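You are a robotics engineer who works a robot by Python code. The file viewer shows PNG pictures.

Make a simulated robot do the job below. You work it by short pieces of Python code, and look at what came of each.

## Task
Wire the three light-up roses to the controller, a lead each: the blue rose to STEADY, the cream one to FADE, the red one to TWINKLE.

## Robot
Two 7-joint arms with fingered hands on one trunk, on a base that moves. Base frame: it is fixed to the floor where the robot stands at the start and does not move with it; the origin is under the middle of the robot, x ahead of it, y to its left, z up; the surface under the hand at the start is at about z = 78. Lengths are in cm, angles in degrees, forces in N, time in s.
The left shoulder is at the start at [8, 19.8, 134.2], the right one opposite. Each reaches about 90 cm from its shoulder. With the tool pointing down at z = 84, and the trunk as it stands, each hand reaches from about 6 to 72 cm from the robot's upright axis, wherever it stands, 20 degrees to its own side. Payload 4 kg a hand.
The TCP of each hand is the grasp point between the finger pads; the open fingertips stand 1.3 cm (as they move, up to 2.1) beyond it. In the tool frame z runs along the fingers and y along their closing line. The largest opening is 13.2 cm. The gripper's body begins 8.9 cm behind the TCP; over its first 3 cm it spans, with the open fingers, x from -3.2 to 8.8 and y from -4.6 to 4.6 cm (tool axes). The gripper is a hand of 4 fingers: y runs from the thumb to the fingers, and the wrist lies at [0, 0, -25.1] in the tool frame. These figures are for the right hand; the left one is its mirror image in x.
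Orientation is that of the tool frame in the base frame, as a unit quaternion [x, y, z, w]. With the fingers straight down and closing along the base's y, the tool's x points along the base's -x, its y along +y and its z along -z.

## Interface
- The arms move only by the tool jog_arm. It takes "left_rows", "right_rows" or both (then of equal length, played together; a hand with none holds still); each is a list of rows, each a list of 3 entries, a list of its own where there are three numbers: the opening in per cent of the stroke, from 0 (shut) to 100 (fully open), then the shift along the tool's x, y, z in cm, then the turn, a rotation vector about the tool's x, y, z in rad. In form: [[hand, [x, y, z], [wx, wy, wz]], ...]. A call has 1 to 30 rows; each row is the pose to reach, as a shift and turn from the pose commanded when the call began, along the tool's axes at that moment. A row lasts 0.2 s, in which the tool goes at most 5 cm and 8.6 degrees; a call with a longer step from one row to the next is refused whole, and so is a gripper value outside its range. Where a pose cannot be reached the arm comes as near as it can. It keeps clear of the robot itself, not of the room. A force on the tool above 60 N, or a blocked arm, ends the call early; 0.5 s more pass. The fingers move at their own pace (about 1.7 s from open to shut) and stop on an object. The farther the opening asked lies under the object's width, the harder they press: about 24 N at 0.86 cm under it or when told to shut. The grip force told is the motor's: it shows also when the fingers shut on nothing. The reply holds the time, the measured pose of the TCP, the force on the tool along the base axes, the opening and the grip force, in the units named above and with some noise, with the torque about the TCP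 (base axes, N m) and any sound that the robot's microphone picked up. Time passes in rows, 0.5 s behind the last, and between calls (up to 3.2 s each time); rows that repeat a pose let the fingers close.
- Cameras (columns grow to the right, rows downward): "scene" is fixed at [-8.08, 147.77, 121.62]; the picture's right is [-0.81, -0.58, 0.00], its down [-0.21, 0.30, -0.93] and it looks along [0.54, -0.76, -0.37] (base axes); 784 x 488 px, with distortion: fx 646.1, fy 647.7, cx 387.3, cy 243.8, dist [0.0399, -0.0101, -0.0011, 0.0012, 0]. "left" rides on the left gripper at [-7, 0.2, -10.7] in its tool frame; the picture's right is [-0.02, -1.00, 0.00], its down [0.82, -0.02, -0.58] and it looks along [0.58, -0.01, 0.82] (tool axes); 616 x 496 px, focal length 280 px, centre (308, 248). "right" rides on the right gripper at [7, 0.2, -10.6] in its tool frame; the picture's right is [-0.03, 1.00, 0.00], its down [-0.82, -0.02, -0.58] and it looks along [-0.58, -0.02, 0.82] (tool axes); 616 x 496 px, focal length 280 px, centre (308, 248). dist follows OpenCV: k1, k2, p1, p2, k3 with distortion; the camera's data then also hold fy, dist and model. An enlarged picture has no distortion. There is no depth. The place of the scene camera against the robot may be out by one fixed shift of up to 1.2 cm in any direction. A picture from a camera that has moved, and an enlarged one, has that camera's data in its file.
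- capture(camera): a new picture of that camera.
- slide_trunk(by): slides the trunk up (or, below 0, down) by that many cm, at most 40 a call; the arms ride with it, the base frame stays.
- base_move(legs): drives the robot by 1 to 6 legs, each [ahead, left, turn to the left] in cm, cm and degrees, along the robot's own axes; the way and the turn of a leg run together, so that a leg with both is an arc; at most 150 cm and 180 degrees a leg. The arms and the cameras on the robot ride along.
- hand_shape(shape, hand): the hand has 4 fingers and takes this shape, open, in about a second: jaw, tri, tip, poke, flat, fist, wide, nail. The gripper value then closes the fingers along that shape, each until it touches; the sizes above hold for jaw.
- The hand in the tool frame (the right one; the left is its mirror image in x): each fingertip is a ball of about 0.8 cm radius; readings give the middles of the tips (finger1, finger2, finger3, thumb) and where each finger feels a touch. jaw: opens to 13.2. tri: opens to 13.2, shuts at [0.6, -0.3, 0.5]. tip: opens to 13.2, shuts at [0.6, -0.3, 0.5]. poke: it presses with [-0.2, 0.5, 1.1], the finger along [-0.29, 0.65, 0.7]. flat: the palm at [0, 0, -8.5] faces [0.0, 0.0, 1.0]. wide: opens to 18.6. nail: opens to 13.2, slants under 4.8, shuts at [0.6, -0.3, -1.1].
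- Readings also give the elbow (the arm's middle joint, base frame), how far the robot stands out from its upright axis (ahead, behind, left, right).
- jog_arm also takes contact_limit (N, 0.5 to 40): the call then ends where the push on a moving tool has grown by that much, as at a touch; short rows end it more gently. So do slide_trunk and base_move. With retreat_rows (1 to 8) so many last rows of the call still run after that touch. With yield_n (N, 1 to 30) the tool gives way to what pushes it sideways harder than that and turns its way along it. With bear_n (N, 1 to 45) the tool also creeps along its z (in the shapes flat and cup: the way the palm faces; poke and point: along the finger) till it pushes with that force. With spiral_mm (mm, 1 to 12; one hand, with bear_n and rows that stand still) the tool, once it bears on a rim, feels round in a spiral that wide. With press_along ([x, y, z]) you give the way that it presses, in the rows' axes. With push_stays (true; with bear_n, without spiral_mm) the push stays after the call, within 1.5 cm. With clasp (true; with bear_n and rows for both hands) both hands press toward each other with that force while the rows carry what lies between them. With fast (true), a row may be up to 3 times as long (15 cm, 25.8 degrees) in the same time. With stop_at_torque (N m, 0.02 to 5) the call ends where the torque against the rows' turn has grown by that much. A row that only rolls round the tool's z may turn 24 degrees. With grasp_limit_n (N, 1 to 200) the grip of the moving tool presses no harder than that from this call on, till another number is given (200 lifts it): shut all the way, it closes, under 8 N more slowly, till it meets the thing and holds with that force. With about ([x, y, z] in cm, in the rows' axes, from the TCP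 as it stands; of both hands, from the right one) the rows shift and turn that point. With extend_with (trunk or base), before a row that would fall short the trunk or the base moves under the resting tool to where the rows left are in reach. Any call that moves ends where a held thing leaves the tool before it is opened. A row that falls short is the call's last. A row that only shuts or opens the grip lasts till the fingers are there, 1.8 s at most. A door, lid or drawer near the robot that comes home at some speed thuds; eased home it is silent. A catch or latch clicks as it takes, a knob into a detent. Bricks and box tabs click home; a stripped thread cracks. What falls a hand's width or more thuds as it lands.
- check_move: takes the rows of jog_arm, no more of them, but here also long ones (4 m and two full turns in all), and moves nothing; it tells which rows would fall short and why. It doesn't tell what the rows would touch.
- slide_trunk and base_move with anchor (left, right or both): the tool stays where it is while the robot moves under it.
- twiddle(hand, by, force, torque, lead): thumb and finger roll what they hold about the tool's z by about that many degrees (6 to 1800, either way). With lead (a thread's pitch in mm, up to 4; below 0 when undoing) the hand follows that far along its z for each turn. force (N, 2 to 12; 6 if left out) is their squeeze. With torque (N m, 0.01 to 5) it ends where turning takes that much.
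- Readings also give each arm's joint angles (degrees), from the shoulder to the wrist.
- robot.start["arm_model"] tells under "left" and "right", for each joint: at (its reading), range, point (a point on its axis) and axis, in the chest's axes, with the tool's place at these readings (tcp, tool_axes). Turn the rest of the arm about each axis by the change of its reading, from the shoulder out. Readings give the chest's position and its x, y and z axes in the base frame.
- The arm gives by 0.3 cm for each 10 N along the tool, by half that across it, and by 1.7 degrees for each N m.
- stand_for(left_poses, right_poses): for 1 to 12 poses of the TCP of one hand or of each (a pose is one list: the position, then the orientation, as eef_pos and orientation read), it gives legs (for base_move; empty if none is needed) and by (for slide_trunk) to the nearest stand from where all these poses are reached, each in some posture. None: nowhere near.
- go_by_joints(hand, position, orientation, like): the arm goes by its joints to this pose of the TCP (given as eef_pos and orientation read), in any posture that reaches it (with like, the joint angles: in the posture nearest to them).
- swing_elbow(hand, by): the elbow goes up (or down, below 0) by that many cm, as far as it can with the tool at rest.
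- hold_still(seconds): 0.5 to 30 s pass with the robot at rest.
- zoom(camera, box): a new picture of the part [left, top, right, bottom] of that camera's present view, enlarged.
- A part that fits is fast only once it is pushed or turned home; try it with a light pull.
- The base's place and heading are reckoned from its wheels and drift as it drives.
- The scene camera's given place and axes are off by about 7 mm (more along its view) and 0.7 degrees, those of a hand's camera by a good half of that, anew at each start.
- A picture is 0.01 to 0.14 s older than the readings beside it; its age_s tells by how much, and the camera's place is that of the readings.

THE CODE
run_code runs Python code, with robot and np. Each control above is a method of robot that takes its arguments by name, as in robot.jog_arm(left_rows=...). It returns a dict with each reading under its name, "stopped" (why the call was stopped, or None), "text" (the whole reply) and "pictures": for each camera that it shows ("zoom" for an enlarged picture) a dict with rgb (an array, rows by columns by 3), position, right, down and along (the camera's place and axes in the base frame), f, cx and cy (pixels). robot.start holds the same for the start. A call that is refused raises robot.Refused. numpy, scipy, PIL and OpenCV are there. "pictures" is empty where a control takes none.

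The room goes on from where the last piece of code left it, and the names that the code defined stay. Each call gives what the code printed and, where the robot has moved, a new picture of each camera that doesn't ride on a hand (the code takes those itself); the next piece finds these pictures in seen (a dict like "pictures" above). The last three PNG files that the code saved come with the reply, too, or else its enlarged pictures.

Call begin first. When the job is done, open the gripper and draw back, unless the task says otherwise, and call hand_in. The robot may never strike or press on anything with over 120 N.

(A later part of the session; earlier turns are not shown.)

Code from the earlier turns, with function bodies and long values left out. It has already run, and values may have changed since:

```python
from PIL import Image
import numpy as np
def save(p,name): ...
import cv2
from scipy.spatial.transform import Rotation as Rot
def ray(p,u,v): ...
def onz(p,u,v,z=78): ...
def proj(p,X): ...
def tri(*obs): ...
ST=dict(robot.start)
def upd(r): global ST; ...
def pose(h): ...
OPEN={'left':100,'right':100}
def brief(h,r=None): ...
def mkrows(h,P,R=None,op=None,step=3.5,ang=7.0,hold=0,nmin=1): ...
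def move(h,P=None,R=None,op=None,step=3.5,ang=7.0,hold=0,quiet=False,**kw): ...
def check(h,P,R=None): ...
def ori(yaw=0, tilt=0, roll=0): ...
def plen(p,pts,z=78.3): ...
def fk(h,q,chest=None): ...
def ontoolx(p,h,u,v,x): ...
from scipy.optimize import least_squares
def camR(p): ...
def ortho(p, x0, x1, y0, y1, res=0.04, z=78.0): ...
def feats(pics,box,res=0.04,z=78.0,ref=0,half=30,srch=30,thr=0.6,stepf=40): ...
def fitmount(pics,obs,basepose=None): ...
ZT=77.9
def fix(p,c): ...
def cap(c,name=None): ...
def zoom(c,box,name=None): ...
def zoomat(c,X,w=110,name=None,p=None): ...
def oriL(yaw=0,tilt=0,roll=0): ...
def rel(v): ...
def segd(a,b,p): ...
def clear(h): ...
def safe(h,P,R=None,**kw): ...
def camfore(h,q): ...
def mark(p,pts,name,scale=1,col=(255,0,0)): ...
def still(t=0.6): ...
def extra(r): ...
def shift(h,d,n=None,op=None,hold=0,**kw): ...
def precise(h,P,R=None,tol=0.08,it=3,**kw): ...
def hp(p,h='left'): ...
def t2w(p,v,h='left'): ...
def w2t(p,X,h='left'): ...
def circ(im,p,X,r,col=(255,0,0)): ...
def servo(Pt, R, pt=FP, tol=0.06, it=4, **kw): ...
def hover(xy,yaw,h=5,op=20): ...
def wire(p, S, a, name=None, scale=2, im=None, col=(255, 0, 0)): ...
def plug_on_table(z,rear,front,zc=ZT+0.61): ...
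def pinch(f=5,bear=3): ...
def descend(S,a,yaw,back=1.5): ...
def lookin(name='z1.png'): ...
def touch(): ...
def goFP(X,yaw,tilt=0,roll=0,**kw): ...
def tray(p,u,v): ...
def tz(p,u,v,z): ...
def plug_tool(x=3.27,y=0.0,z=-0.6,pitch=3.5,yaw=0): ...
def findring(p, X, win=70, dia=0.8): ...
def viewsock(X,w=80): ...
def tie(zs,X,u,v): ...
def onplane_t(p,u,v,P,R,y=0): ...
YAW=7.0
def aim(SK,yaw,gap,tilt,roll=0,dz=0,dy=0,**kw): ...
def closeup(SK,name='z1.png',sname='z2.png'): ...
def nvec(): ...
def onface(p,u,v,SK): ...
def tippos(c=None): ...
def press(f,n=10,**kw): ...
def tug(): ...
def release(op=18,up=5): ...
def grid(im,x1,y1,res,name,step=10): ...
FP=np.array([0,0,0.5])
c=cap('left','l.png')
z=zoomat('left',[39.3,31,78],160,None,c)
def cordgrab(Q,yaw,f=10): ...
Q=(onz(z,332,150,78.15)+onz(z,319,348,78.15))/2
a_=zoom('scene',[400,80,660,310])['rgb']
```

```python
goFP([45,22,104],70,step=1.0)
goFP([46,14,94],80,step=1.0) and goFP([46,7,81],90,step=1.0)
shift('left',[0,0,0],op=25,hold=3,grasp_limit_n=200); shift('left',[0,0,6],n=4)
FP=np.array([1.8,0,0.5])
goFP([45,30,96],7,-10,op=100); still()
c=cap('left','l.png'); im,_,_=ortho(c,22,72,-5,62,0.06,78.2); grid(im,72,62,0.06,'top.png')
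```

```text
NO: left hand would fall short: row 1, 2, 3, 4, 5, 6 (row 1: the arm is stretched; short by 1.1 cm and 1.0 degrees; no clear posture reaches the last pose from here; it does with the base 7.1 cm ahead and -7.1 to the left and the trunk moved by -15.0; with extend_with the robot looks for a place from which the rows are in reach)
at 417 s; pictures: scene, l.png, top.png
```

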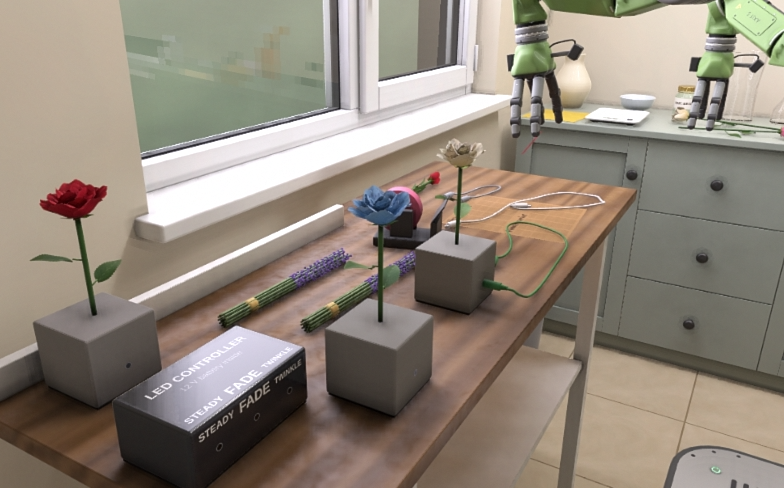

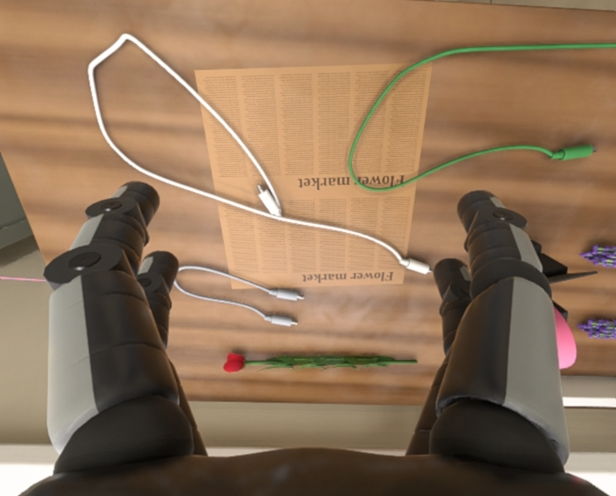

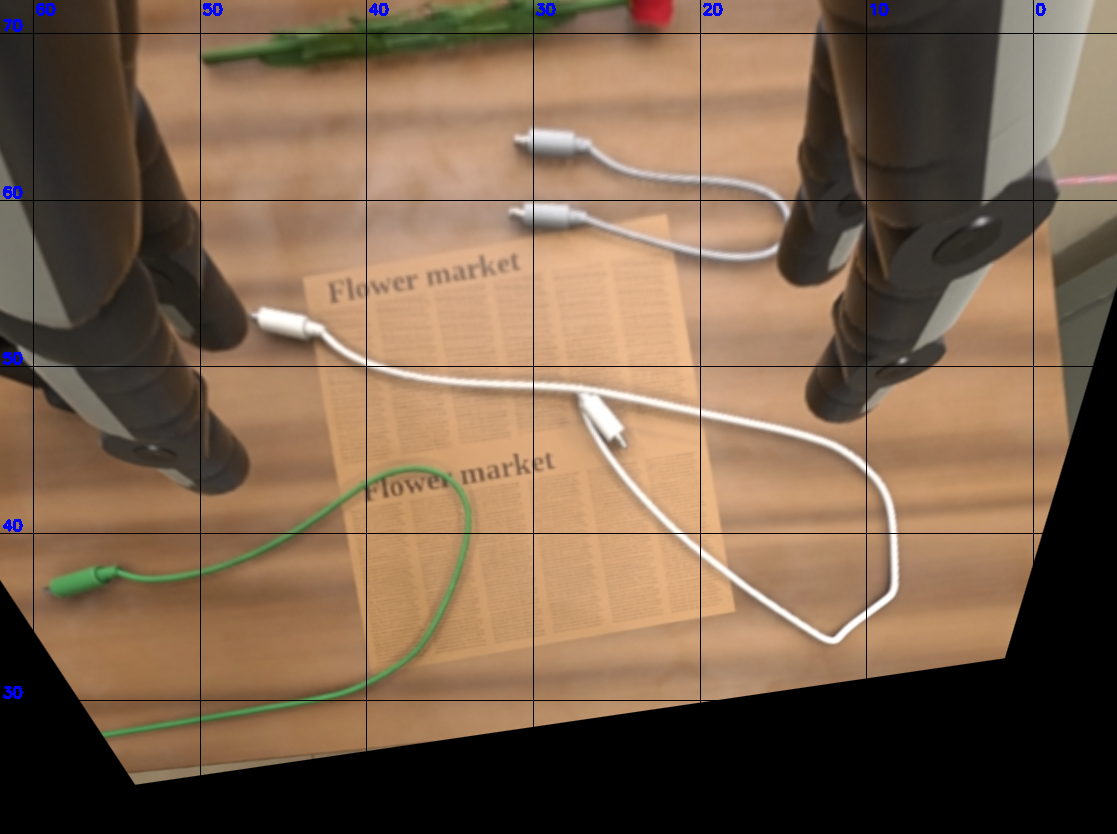

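```python
r=upd(robot.base_move(legs=[[8,0,0]])); print(r['stopped'],ST['robot x, y, heading'])
upd(robot.hand_shape(shape='nail',hand='left')); OPEN['left']=100; FP=np.array([1.8,0,-1.1])
def hover(xy,yaw,h=4,op=17):
    ok=goFP([xy[0],xy[1],ZT+0.9+h],yaw,op=op,hold=2,step=3.0); clear('left'); still(0.7)
    c=cap('left'); z=zoomat('left',[xy[0],xy[1],78.5],110,'z1.png',c); save(c,'l.png'); return c,z
goFP([51,42,92],50,op=17)
c,z=hover([52.5,44.8],78)
```

```text
None [-4.59, 26.13, 5.8]
left clear(arm,hand) {'cream': (19.8, 24.7), 'blue': (44.2, 50.2), 'red': (62.8, 64.5)} elbow [ 23.15  44.78 116.9 ]
at 425 s; pictures: scene, z1.png, l.png
```

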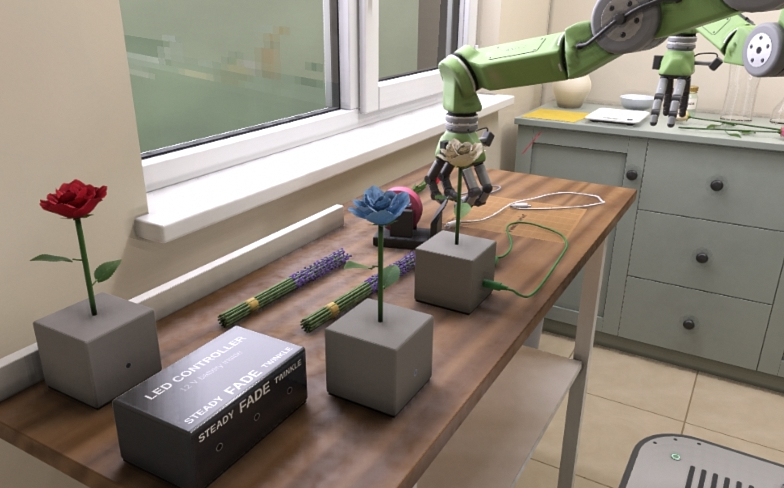

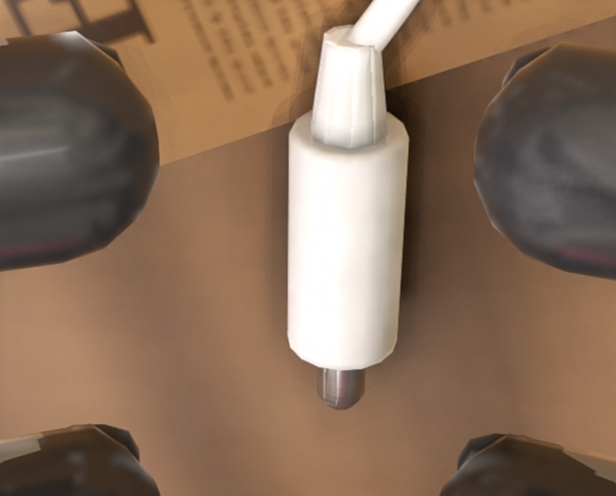

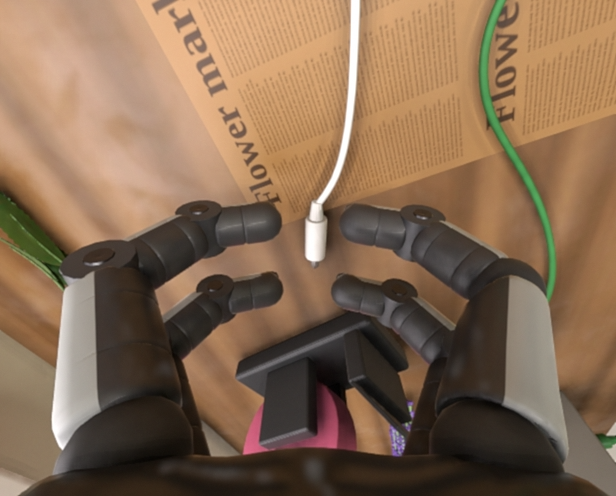

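```python
S,a,yaw=plug_on_table(z,(349,137),(342.5,343))
def descend(S,a,yaw,back=1.7,tilt=0,roll=0):
    G=S-back*a; R=oriL(yaw,tilt,roll)
    servo([G[0],G[1],ZT+0.85+1.6],R,pt=FP,tol=0.1,it=2)
    c=servo([G[0],G[1],ZT+0.85+0.3],R,pt=FP,tol=0.07,it=3,contact_limit=4)
    r=upd(robot.jog_arm(left_rows=[[OPEN['left'],[0,0,0],[0,0,0]]]*10,bear_n=3)); print(touch())
    c=cap('left'); print('at',t2w(c,FP),'want',G,'tool z',hp(c)[1].apply([0,0,1]))
def pinch(f=5,bear=3):
    r=upd(robot.jog_arm(left_rows=[[0,[0,0,0],[0,0,0]]]*8,bear_n=bear,grasp_limit_n=f)); OPEN['left']=0
    print(r['stopped'],touch(),ST['left_gripper_force'],ST['left_fingertips'])
def held():
    still(0.6); t=touch(); print(t,ST['left_gripper_force'],ST['left_fingertips'][1:3]); f=ST['left_fingertips']; return f[1][1]-f[2][1]>1.75
descend(S,a,yaw,tilt=-2)
z0=lookin('z0.png')
pinch(5)
shift('left',[0,0,3],n=5); shift('left',[0,0,0],op=0,hold=3,grasp_limit_n=8); print(held())
z=lookin('z1.png')
```

```text
shoulder [52.35 46.16 78.51] len 2.68 yaw 78.5
servo err [-0.07  0.04 -0.05] ang 0.3 F [0.6, -0.1, -0.4]
servo err [ 0.13  0.04 -0.14] ang 0.2 F [1.3, 0.7, -0.4]
left_touch: [-, [2.2, 1.51, -0.26], [2.24, -1.48, -0.32], -]
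at [52.02 44.32 78.8 ] want [52.01 44.49 78.51] tool z [-0.   -0.03 -1.  ]
None left_touch: [-, [1.86, 0.57, -0.95], [1.82, -0.68, -1.04], -] 5.5 [[-1.86, 0.56, -0.97], [1.8, 1.15, -1.2], [1.77, -1.25, -1.21], [-1.86, -0.86, -1.08]]
left_touch: [-, [1.8, 0.57, -0.96], [1.89, -0.65, -1.01], -] 7.9 [[1.8, 1.06, -1.17], [1.77, -1.25, -1.21]]
True
at 437 s; pictures: scene, z0.png, z1.png
```

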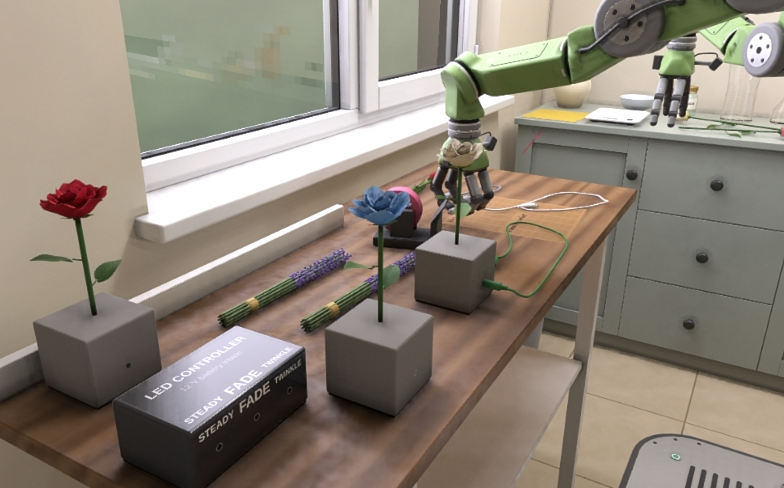

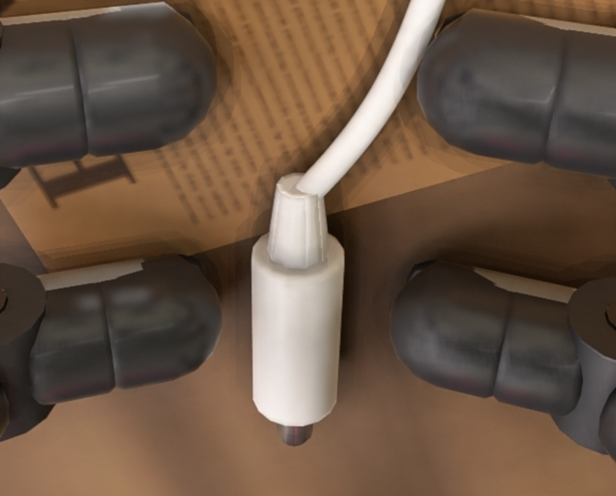

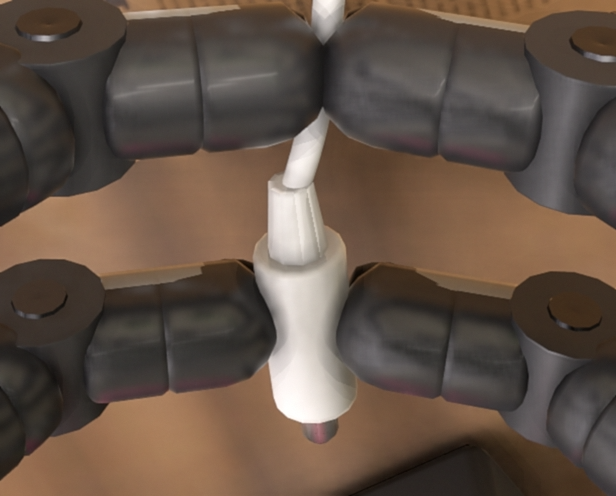

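```python
ok=goFP([49,45,95],85) and goFP([46.5,46,107.5],92)
print(ok,held()); clear('left'); print(ST['chest position'],ST['left_joint angles'],ST['stands out'])
if ok:
    r=upd(robot.base_move(legs=[[0,28,0]])); print(r['stopped'],ST['robot x, y, heading']); brief('left'); print(held())
zoom('scene',[340,30,660,320],'z2.png'); lookin('z1.png');
```

```text
left_touch: [-, [1.77, 0.62, -1.04], [1.88, -0.59, -0.98], -] 8.0 [[1.8, 1.06, -1.17], [1.76, -1.07, -1.21]]
True True
left clear(arm,hand) {'cream': (29.3, 25.0), 'blue': (48.1, 49.4), 'red': (68.8, 65.7)} elbow [ 16.21  45.41 125.27]
[-4.77, 25.86, 138.35] [-8.5, -5.7, 95.7, 18.4, 52.8, -138.5, 57.5] [59.7, 27.5, 27.5, 54.1]
None [-7.44, 53.99, 5.9]
left p [ 43.99  71.68 106.43] z [ 0.  0. -1.] x [-0.03  1.    0.  ] F [0.3, -0.9, 0.2] w 0.19 g 8.2 stop None
left_touch: [-, [1.79, 0.66, -0.92], [1.93, -0.58, -0.91], -] 8.2 [[1.8, 1.06, -1.17], [1.76, -1.07, -1.21]]
True
at 445 s; pictures: scene, z2.png, z1.png
```

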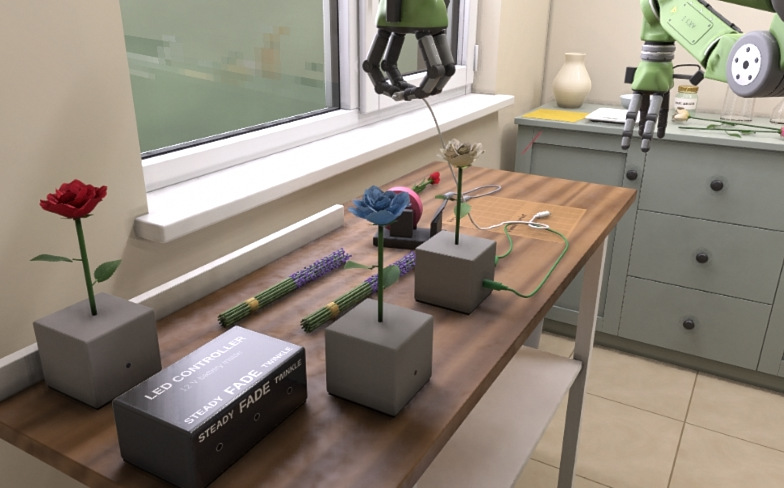

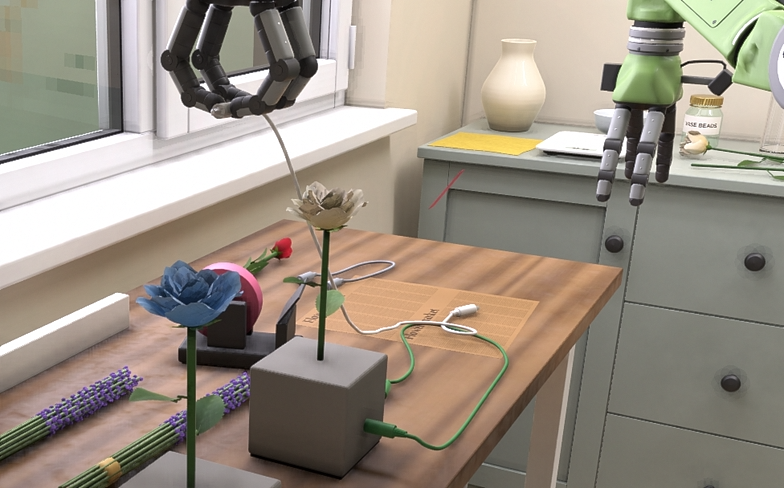

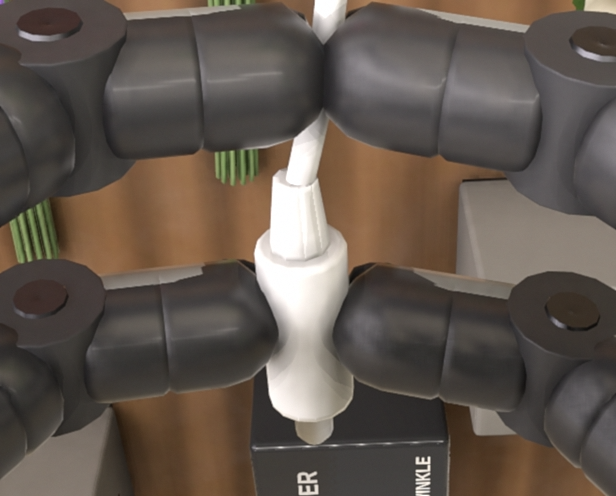

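```python
r=upd(robot.base_move(legs=[[0,18,0]])); print(r['stopped'],ST['robot x, y, heading']); print(held())
zoom('scene',[300,120,620,340],'z1.png')
r=upd(robot.base_move(legs=[[0,14,0]])); print(r['stopped'],ST['robot x, y, heading']); brief('left'); print(held())
zoom('scene',[300,120,620,340],'z2.png');
```

```text
None [-9.35, 71.5, 5.7]
left_touch: [-, [1.76, 0.63, -0.96], [1.87, -0.61, -1.0], -] 8.6 [[1.8, 1.06, -1.17], [1.76, -1.07, -1.21]]
True
None [-10.39, 85.83, 5.5]
left p [ 40.7  104.2  106.28] z [ 0. -0. -1.] x [-0.03  1.   -0.  ] F [-0.4, -0.2, -0.5] w 0.18 g 8.7 stop None
left_touch: [-, [1.77, 0.64, -1.01], [1.85, -0.7, -1.04], -] 8.0 [[1.8, 1.06, -1.17], [1.76, -1.07, -1.21]]
True
at 453 s; pictures: scene, z1.png, z2.png
```

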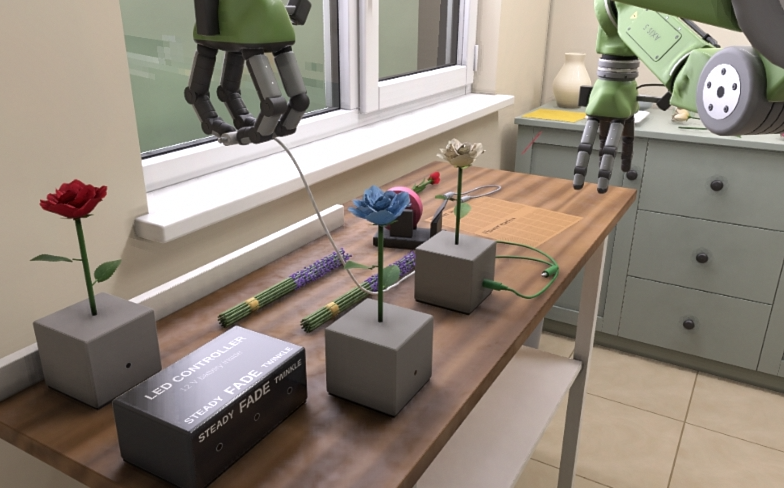

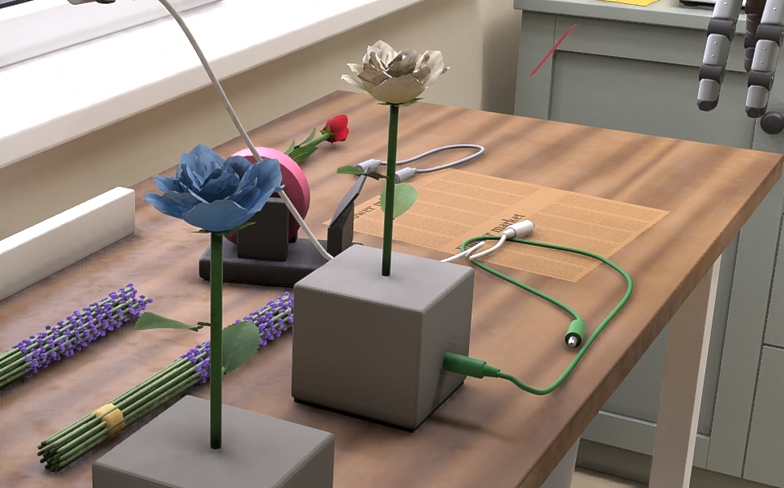

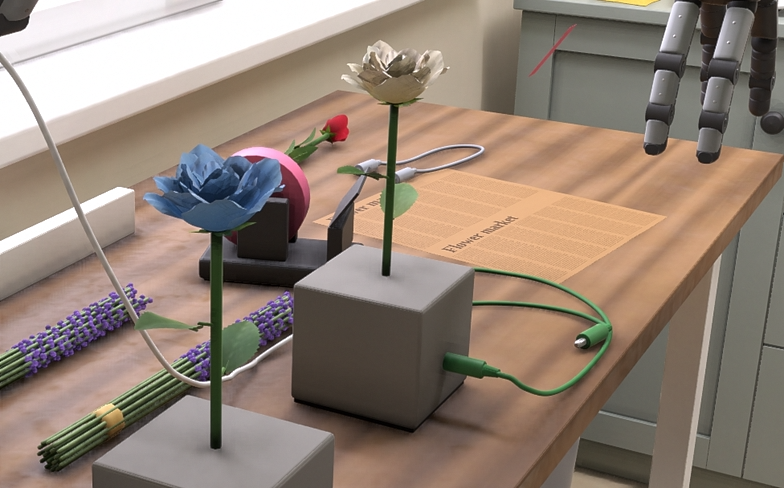

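```python
brief('right')
ok=safe('right',[36,50,99],ori(25,-5))
clear('right'); upd(robot.hold_still(seconds=0.6))
cr=cap('right','r.png'); im,_,_=ortho(cr,22,72,12,82,0.06,78.2); grid(im,72,82,0.06,'top.png'); print(touch())
```

```text
right p [25.27 43.24 93.06] z [ 0. -0. -1.] x [-1.   -0.09 -0.  ] F [0.2, -0.7, -0.9] w 13.06 g 0.0 stop None
right p [35.92 50.14 98.97] z [-0.08 -0.04 -1.  ] x [-0.9  -0.42  0.09] F [-0.3, -0.6, -0.4] w 13.06 g 0.1 stop None
   err 0.16 cm 0.2 deg [27.8, -12.8, 64.9, 58.3, 113.6, 150.5, -20.9]
right clear(arm,hand) {'cream': (18.0, 14.1), 'blue': (32.8, 39.7), 'red': (60.5, 60.6)} elbow [ 10.15  62.23 116.66]
left_touch: [-, [1.75, 0.62, -0.99], [1.83, -0.52, -0.94], -]
at 455 s; pictures: scene, r.png, top.png
```

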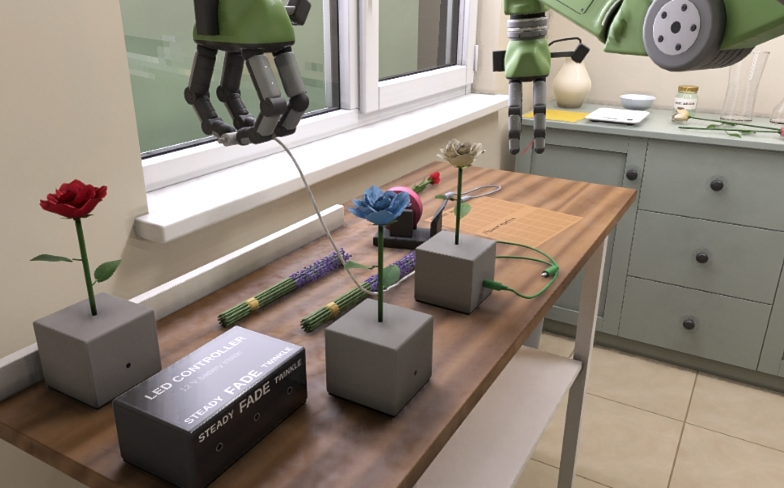

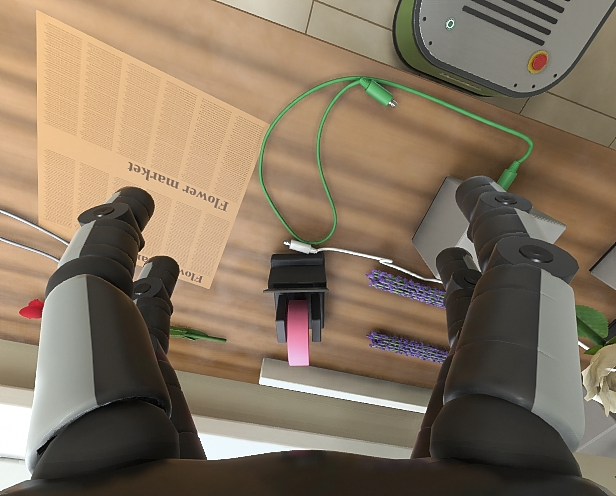

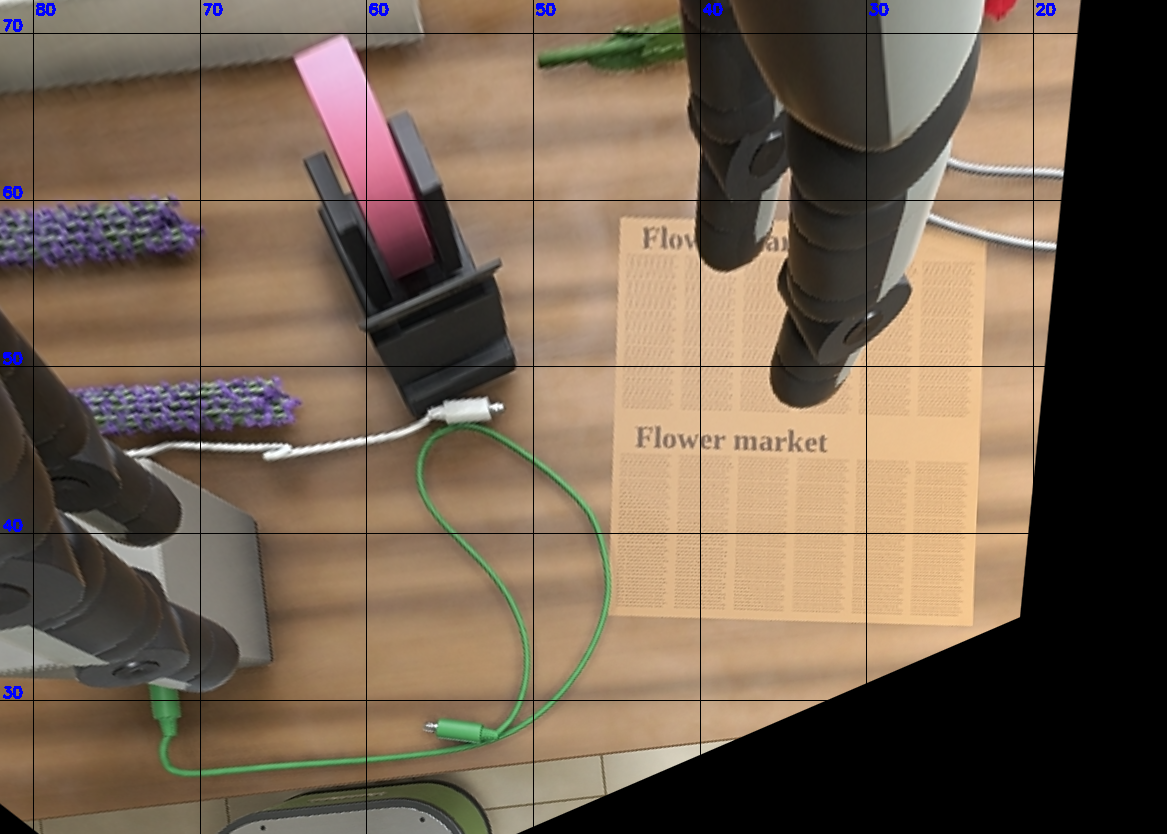

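```python
zoom('right',[360,240,420,290],'z1.png'); zoom('right',[270,215,350,279],'z2.png');
```

```text
at 455 s; pictures: z1.png, z2.png
```

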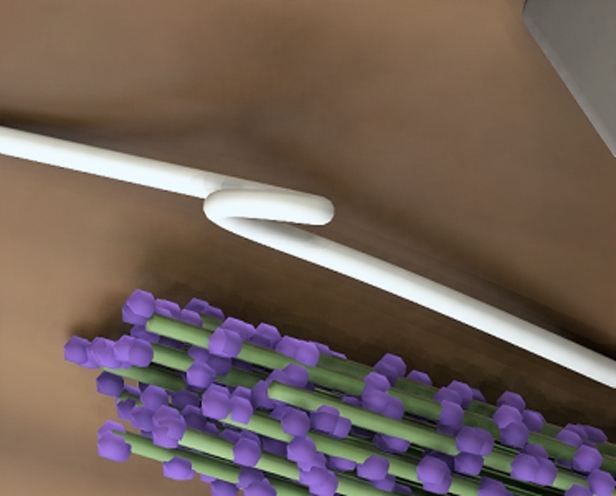

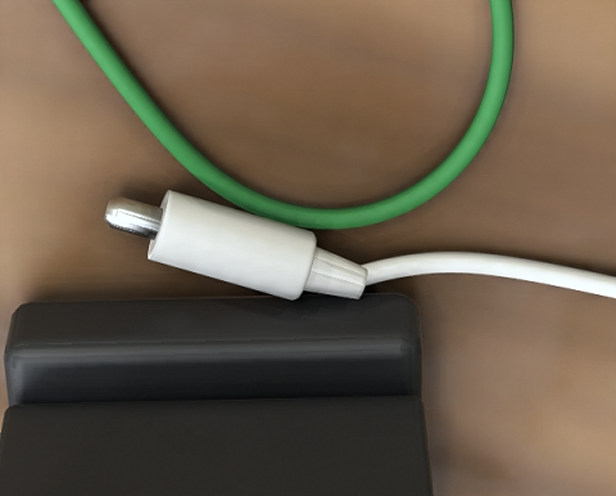

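```python
safe('right',rel([32,-46,95]),ori(5,0),quiet=True)
ok=goFP([42,114,101],80) and goFP([43,114,91],50)
print(ok,held()); clear('left')
ok=ok and goFP([42,112,88.5],10,3)
if ok:
    r=upd(robot.base_move(legs=[[-7,3,0]])); print(r['stopped'],ST['robot x, y, heading']); brief('left'); print(held()); clear('left')
zoom('scene',[130,200,470,480],'z2.png'); cap('left','l.png');
```

```text
left_touch: [-, [1.79, 0.48, -0.9], [1.9, -0.63, -1.06], -] 8.2 [[1.8, 1.06, -1.17], [1.76, -1.07, -1.21]]
True True
left clear(arm,hand) {'cream': (35.2, 35.9), 'blue': (12.6, 12.3), 'red': (13.2, 9.2)} elbow [ 11.18 108.23 116.79]
None [-18.24, 88.29, 5.8]
left p [ 32.67 114.2   87.43] z [ 0.05  0.01 -1.  ] x [0.98 0.18 0.05] F [0.1, -0.1, -0.8] w 0.12 g 8.5 stop None
left_touch: [-, [1.9, 0.47, -0.81], [1.84, -0.59, -0.97], -] 8.2 [[1.8, 1.06, -1.17], [1.76, -1.07, -1.21]]
True
left clear(arm,hand) {'cream': (36.7, 37.0), 'blue': (12.6, 10.8), 'red': (20.1, 18.6)} elbow [  1.   109.98 114.3 ]
at 465 s; pictures: scene, z2.png, l.png
```

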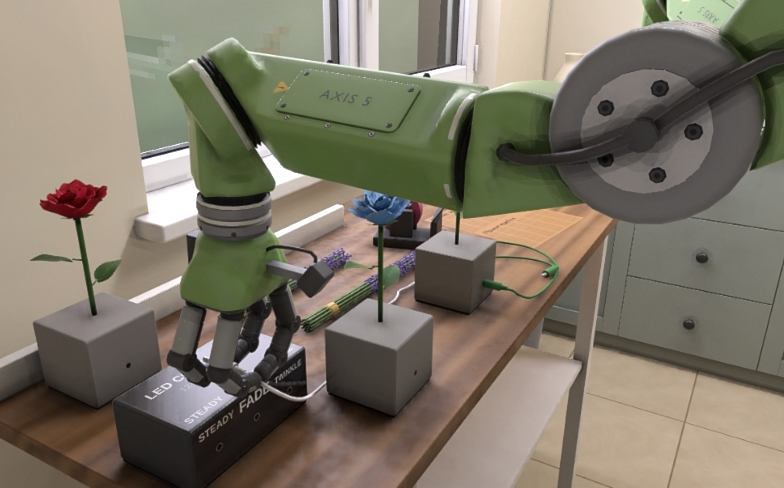

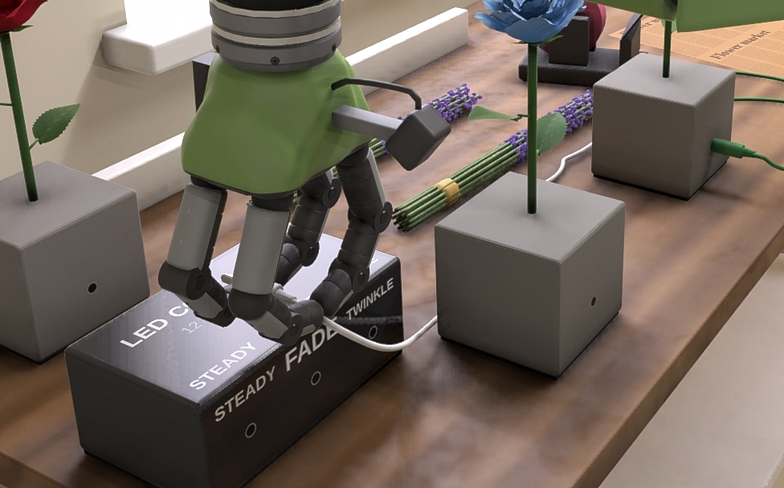

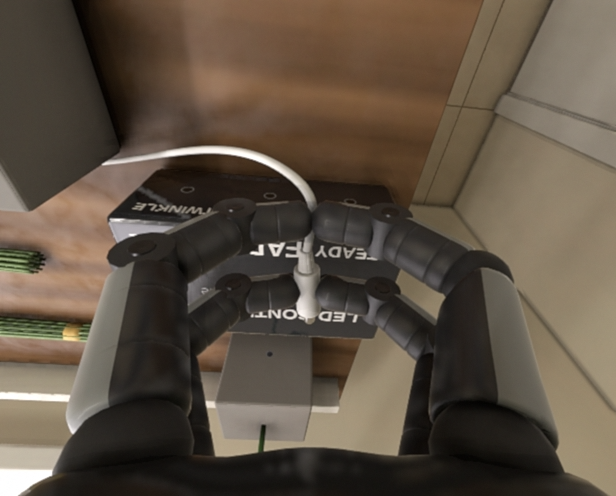

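```python
c=cap('left'); TW0=onz(c,188,189.5,80.8); FA0=onz(c,270,195,80.8); print(TW0,FA0)
def findring(p,X,rad=130):
    g=cv2.cvtColor(np.asarray(p['rgb']).astype('uint8'),cv2.COLOR_RGB2GRAY).astype('float32')
    g=cv2.GaussianBlur(g,(0,0),1.2)-cv2.GaussianBlur(g,(0,0),5)
    l=np.array([-np.sin(np.radians(7)),np.cos(np.radians(7)),0]); best=None; c0=proj(p,X)
    yy,xx=np.mgrid[:g.shape[0],:g.shape[1]]; far=(xx-c0[0])**2+(yy-c0[1])**2>rad**2
    for d in np.arange(0.64,0.84,0.01):
        pts=np.array([proj(p,X+d/2*(np.cos(t)*l+np.sin(t)*np.array([0,0,1.]))) for t in np.linspace(0,2*np.pi,200)])-c0
        m=int(np.abs(pts).max())+3; K=np.zeros((2*m+1,2*m+1),'float32')
        for x,y in pts: K[int(round(y))+m,int(round(x))+m]+=1/200
        r=cv2.filter2D(np.clip(g,-25,25),-1,K,borderType=cv2.BORDER_CONSTANT); r=cv2.GaussianBlur(r,(0,0),0.8); r[far]=-99
        i,j=np.unravel_index(r.argmax(),r.shape)
        if best is None or r[i,j]>best[0]: best=(r[i,j],j+0.5,i+0.5,d)
    return best
V=[viewsock(TW0)]; cA=cap('left')
goFP([27,112,87],7,3) and goFP([26.5,111,82.5],7,15); V.append(viewsock(TW0))
shift('left',[0,0,0],op=0,hold=3,grasp_limit_n=12)
goFP([29,107.5,81.5],7,3,-25); V.append(viewsock(TW0)); clear('left')
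SK,res=tri(*V); print(SK,res); print(held())
Image.fromarray(np.hstack([mark(v[0],[SK],None) for v in V])).resize((1230,330)).save('a.png')
zin=zoom('left',[268,255,348,335],'z1.png'); cap('left','l.png');
```

```text
[ 34.71 106.27  80.8 ] [ 34.05 111.68  80.8 ]
  ring [ 24.74 327.5  261.5    0.76]
  ring [ 13.77 326.5  311.5    0.71]
  ring [ 24.97 315.5  324.5    0.77]
left clear(arm,hand) {'cream': (39.7, 36.2), 'blue': (13.4, 11.7), 'red': (24.2, 25.3)} elbow [ -3.99 110.33 111.33]
[ 34.37 106.69  81.55] [0.02 0.05 0.04]
left_touch: [-, [1.84, 0.47, -0.91], [1.88, -0.64, -0.96], -] 11.8 [[1.85, 1.0, -1.27], [1.76, -1.07, -1.21]]
True
at 473 s; pictures: scene, a.png, z1.png, l.png
```

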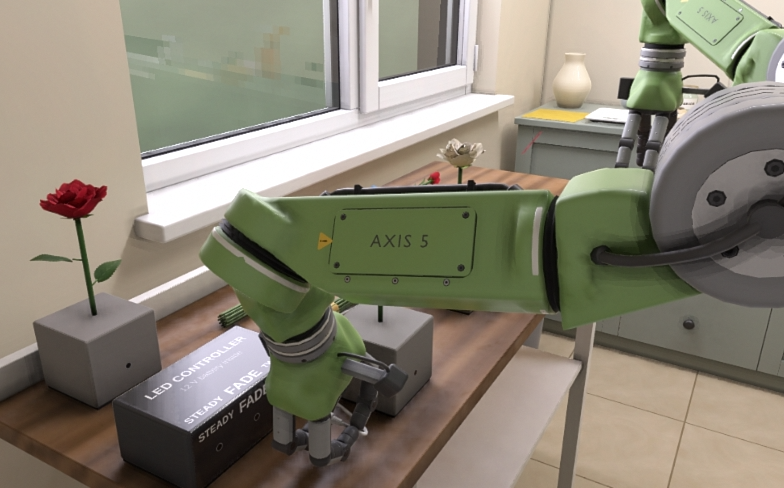

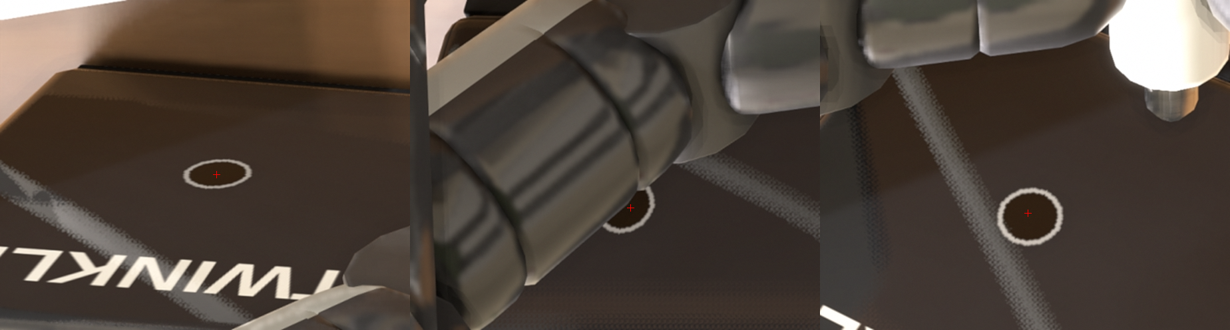

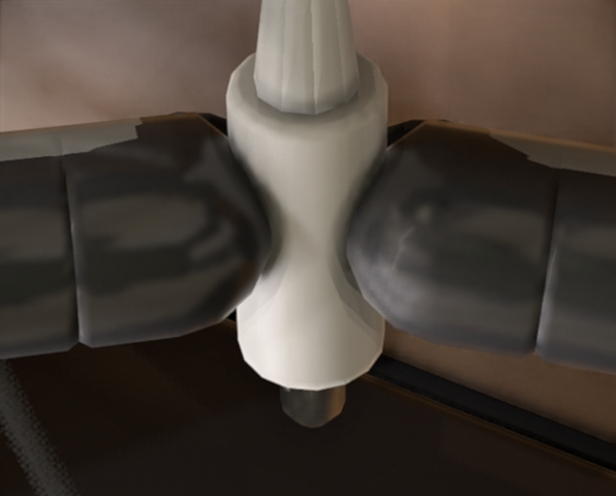

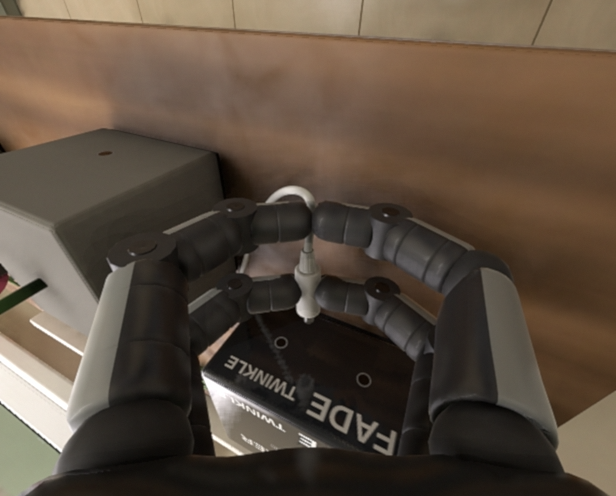

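```python
def fitplug(z,rear,sh,pin,z0=-0.8):
    P,R=hp(z)
    def model(x):
        a=np.array([np.cos(x[2])*np.cos(x[3]),np.sin(x[3]),np.sin(x[2])*np.cos(x[3])]); up=np.array([np.sin(x[2]),0,-np.cos(x[2])])
        S=np.array([x[0],x[1],z0+(x[0]-1.8)*np.tan(x[2])]); return S,a,up
    def res(x):
        S,a,up=model(x); pts=[S-2.65*a+0.6*up,S+0.6*up,S+1.03*a+0.13*up]
        return np.concatenate([proj(z,P+R.apply(q))-np.array(uv) for q,uv in zip(pts,(rear,sh,pin))])
    s=least_squares(res,[3.3,0,0,0]); S,a,up=model(s.x); print('S',S,'pitch %.1f yaw %.1f'%tuple(np.degrees(s.x[2:])),'res',res(s.x)); return S,a
ST_,AT_=fitplug(zin,(307,134),(311,389),(313,428),-0.85)
def handR(yaw,roll,dtilt=0):
    Rq,_=Rot.align_vectors([[1,0,0]],[AT_]); return oriL(yaw,dtilt,roll)*Rq
def aim(gap,roll=0,dz=0,dy=0,dtilt=0,**kw):
    n=nvec(); l=np.array([-n[1],n[0],0])
    return servo(SK-n*gap+[0,0,dz]+l*dy,handR(YAW,roll,dtilt),pt=ST_+0.95*AT_,**kw)
e1,e2=onz(cA,163,170,78.25),onz(cA,385,186,78.25); print('face yaw',np.degrees(np.arctan2(-(e2-e1)[0],(e2-e1)[1])),e1,e2, np.degrees(np.arctan2(-(FA0-TW0)[0],(FA0-TW0)[1])))
YAW=7.0; SK=onz(V[2][0],V[2][1],V[2][2],81.47); print(SK)
ROLL=-25
aim(2.0,ROLL,it=2); aim(0.5,ROLL,contact_limit=3)
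def closeup(name='z1.png'):
    still(0.6); zh=zoom('left',[272,290,344,348]); P,R=hp(zh); im=wire(zh,P+R.apply(ST_),R.apply(AT_))
    l=np.array([-np.sin(np.radians(YAW)),np.cos(np.radians(YAW)),0])
    for t in np.linspace(0,2*np.pi,36):
        u,v=proj(zh,SK+0.365*(np.cos(t)*l+np.sin(t)*np.array([0,0,1.])))*2; cv2.circle(im,(int(u),int(v)),1,(0,255,255),-1)
    Image.fromarray(im[:800,200:1032]).save(name); return zh
zh=closeup(); print(findring(zh,SK,60),proj(zh,SK),tippos()); cap('left','l.png');
```

```text
S [ 3.45 -0.12 -0.9 ] pitch -1.7 yaw -1.9 res [-0.1   0.46  0.39 -1.43 -0.3   0.94]
face yaw 6.702967324903155 [ 34.99 103.85  78.25] [ 33.07 120.19  78.25] 6.869739921649502
[ 34.55 106.68  81.47]
servo err [ 0.15 -0.03  0.16] ang 0.3 F [0.0, 0.0, 0.2]
servo err [ 0.01 -0.05  0.03] ang 0.3 F [-0.3, 0.5, 0.0]
(np.float32(24.287224), np.float64(318.5), np.float64(345.5), np.float64(0.7300000000000001)) [306.74 322.25] [-0.5   0.05 -0.03]
at 478 s; pictures: scene, z1.png, l.png
```

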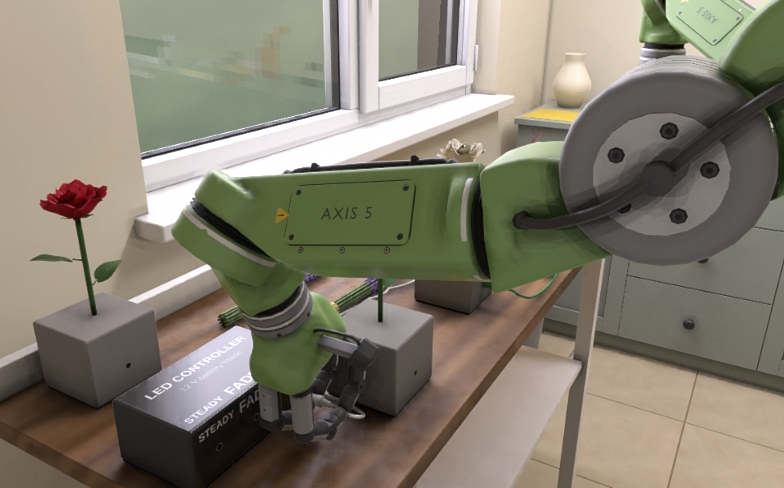

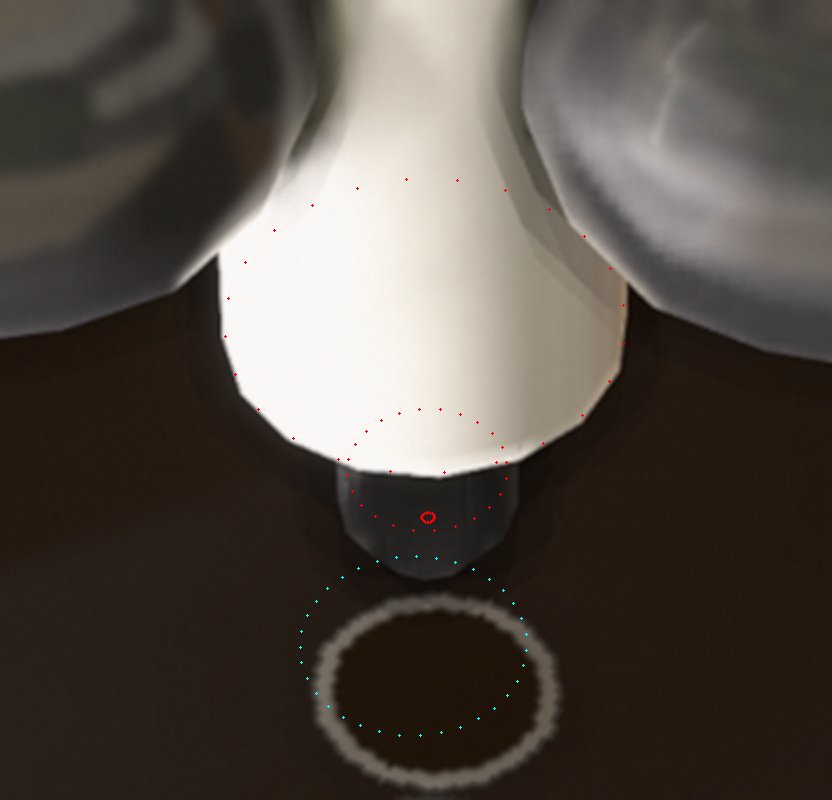

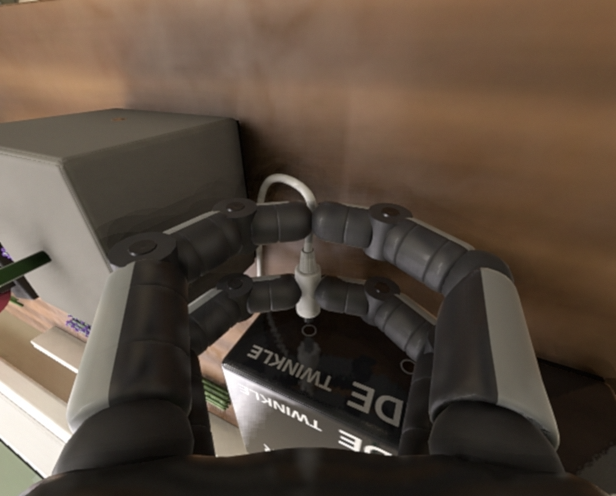

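```python
def updSK(zh,rad=60):
    global SK
    b=findring(zh,SK,rad); o,d=ray(zh,b[1],b[2]); SK=o+d*((SK-o)@d); print('ring',np.round(b,2),'SK',SK)
def creep(n=6):
    F0=still()
    for i in range(n):
        r=shift('left',nvec()*0.15,n=1); r=upd(robot.hold_still(seconds=0.6)); F=np.array(r.get('left_mean force',r['left_wrist_force'])); T=tippos(); print(T,F)
        if F@nvec()<-1.5 or T[0]>0.25: break
updSK(zh)
aim(0.3,ROLL,contact_limit=3,tol=0.05)
creep(); zh=closeup()
```

```text
ring [ 24.29 318.5  345.5    0.73] SK [ 34.63 106.81  81.54]
servo err [ 0.06  0.04 -0.03] ang 0.3 F [0.2, 0.0, 0.1]
[-0.37  0.08 -0.07] [-0.09  0.12 -0.19]
[ 0.04 -0.03 -0.02] [-0.2  -0.2  -0.08]
[0.06 0.05 0.07] [-0.07  0.06 -0.09]
[ 0.18 -0.12  0.05] [-1.57 -0.29 -0.82]
at 487 s; pictures: scene, z1.png
```

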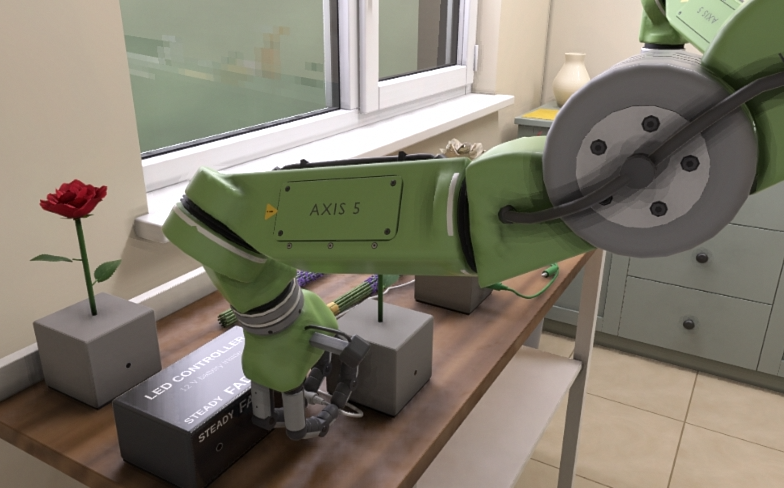

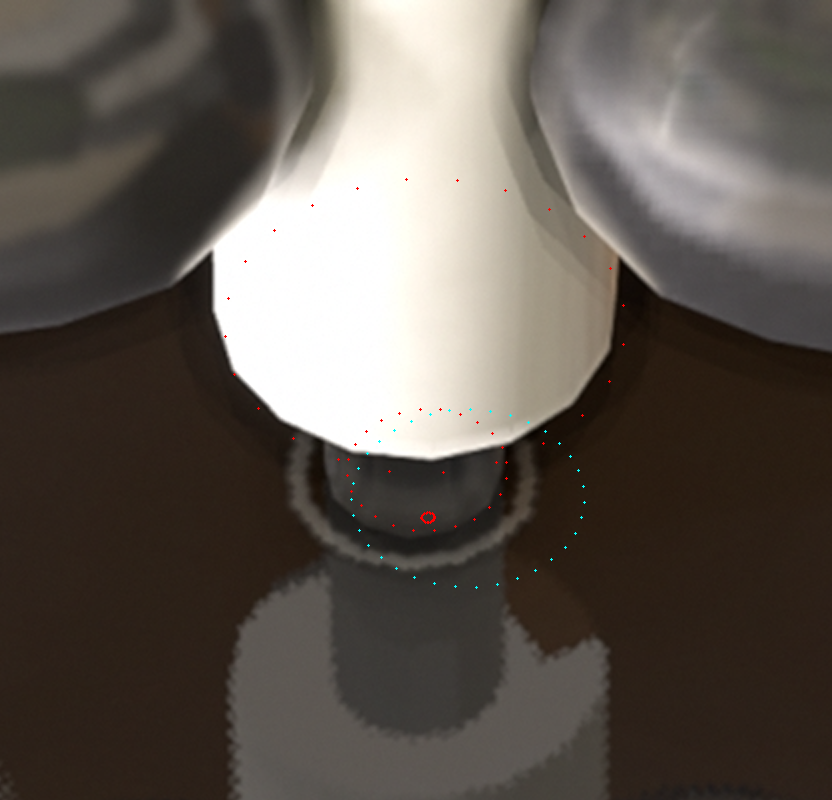

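```python
def press(f,n=10,**kw):
    ax=pose('left')[1].inv().apply(nvec())
    r=upd(robot.jog_arm(left_rows=[[OPEN['left'],[0,0,0],[0,0,0]]]*n,bear_n=f,press_along=[float(x) for x in ax],**kw))
    h=[l for l in r['text'].split('\n') if l.startswith('heard')]
    print('press',f,'tip',tippos(),'F',r.get('left_mean force'),h,r['stopped'],touch()); return bool(h)
def seat(f=10,tries=3):
    press(6,10)
    for i in range(tries):
        if press(f,10): return True
        if tippos()[0]>1.6: break
    return False
s0=zoom('scene',[100,390,200,488])['rgb']
print(seat())
s1=zoom('scene',[100,390,200,488])['rgb']; Image.fromarray(np.hstack([s0,s1])).save('a.png')
zh=closeup()
```

```text
press 6 tip [0.47 0.04 0.1 ] F [-4.42, -0.59, -0.53] [] None left_touch: [-, [2.05, 0.51, -0.81], [2.01, -0.62, -0.8], -]
press 10 tip [ 1.38 -0.1  -0.11] F [-6.25, -1.86, 0.2] [] None left_touch: [-, [2.02, 0.52, -0.72], [1.9, -0.46, -0.82], -]
press 10 tip [ 2.02 -0.02  0.06] F [-6.32, -2.64, 0.38] [] None left_touch: [-, [1.97, 0.64, -0.77], [1.97, -0.5, -0.72], -]
False
at 495 s; pictures: scene, a.png, z1.png
```

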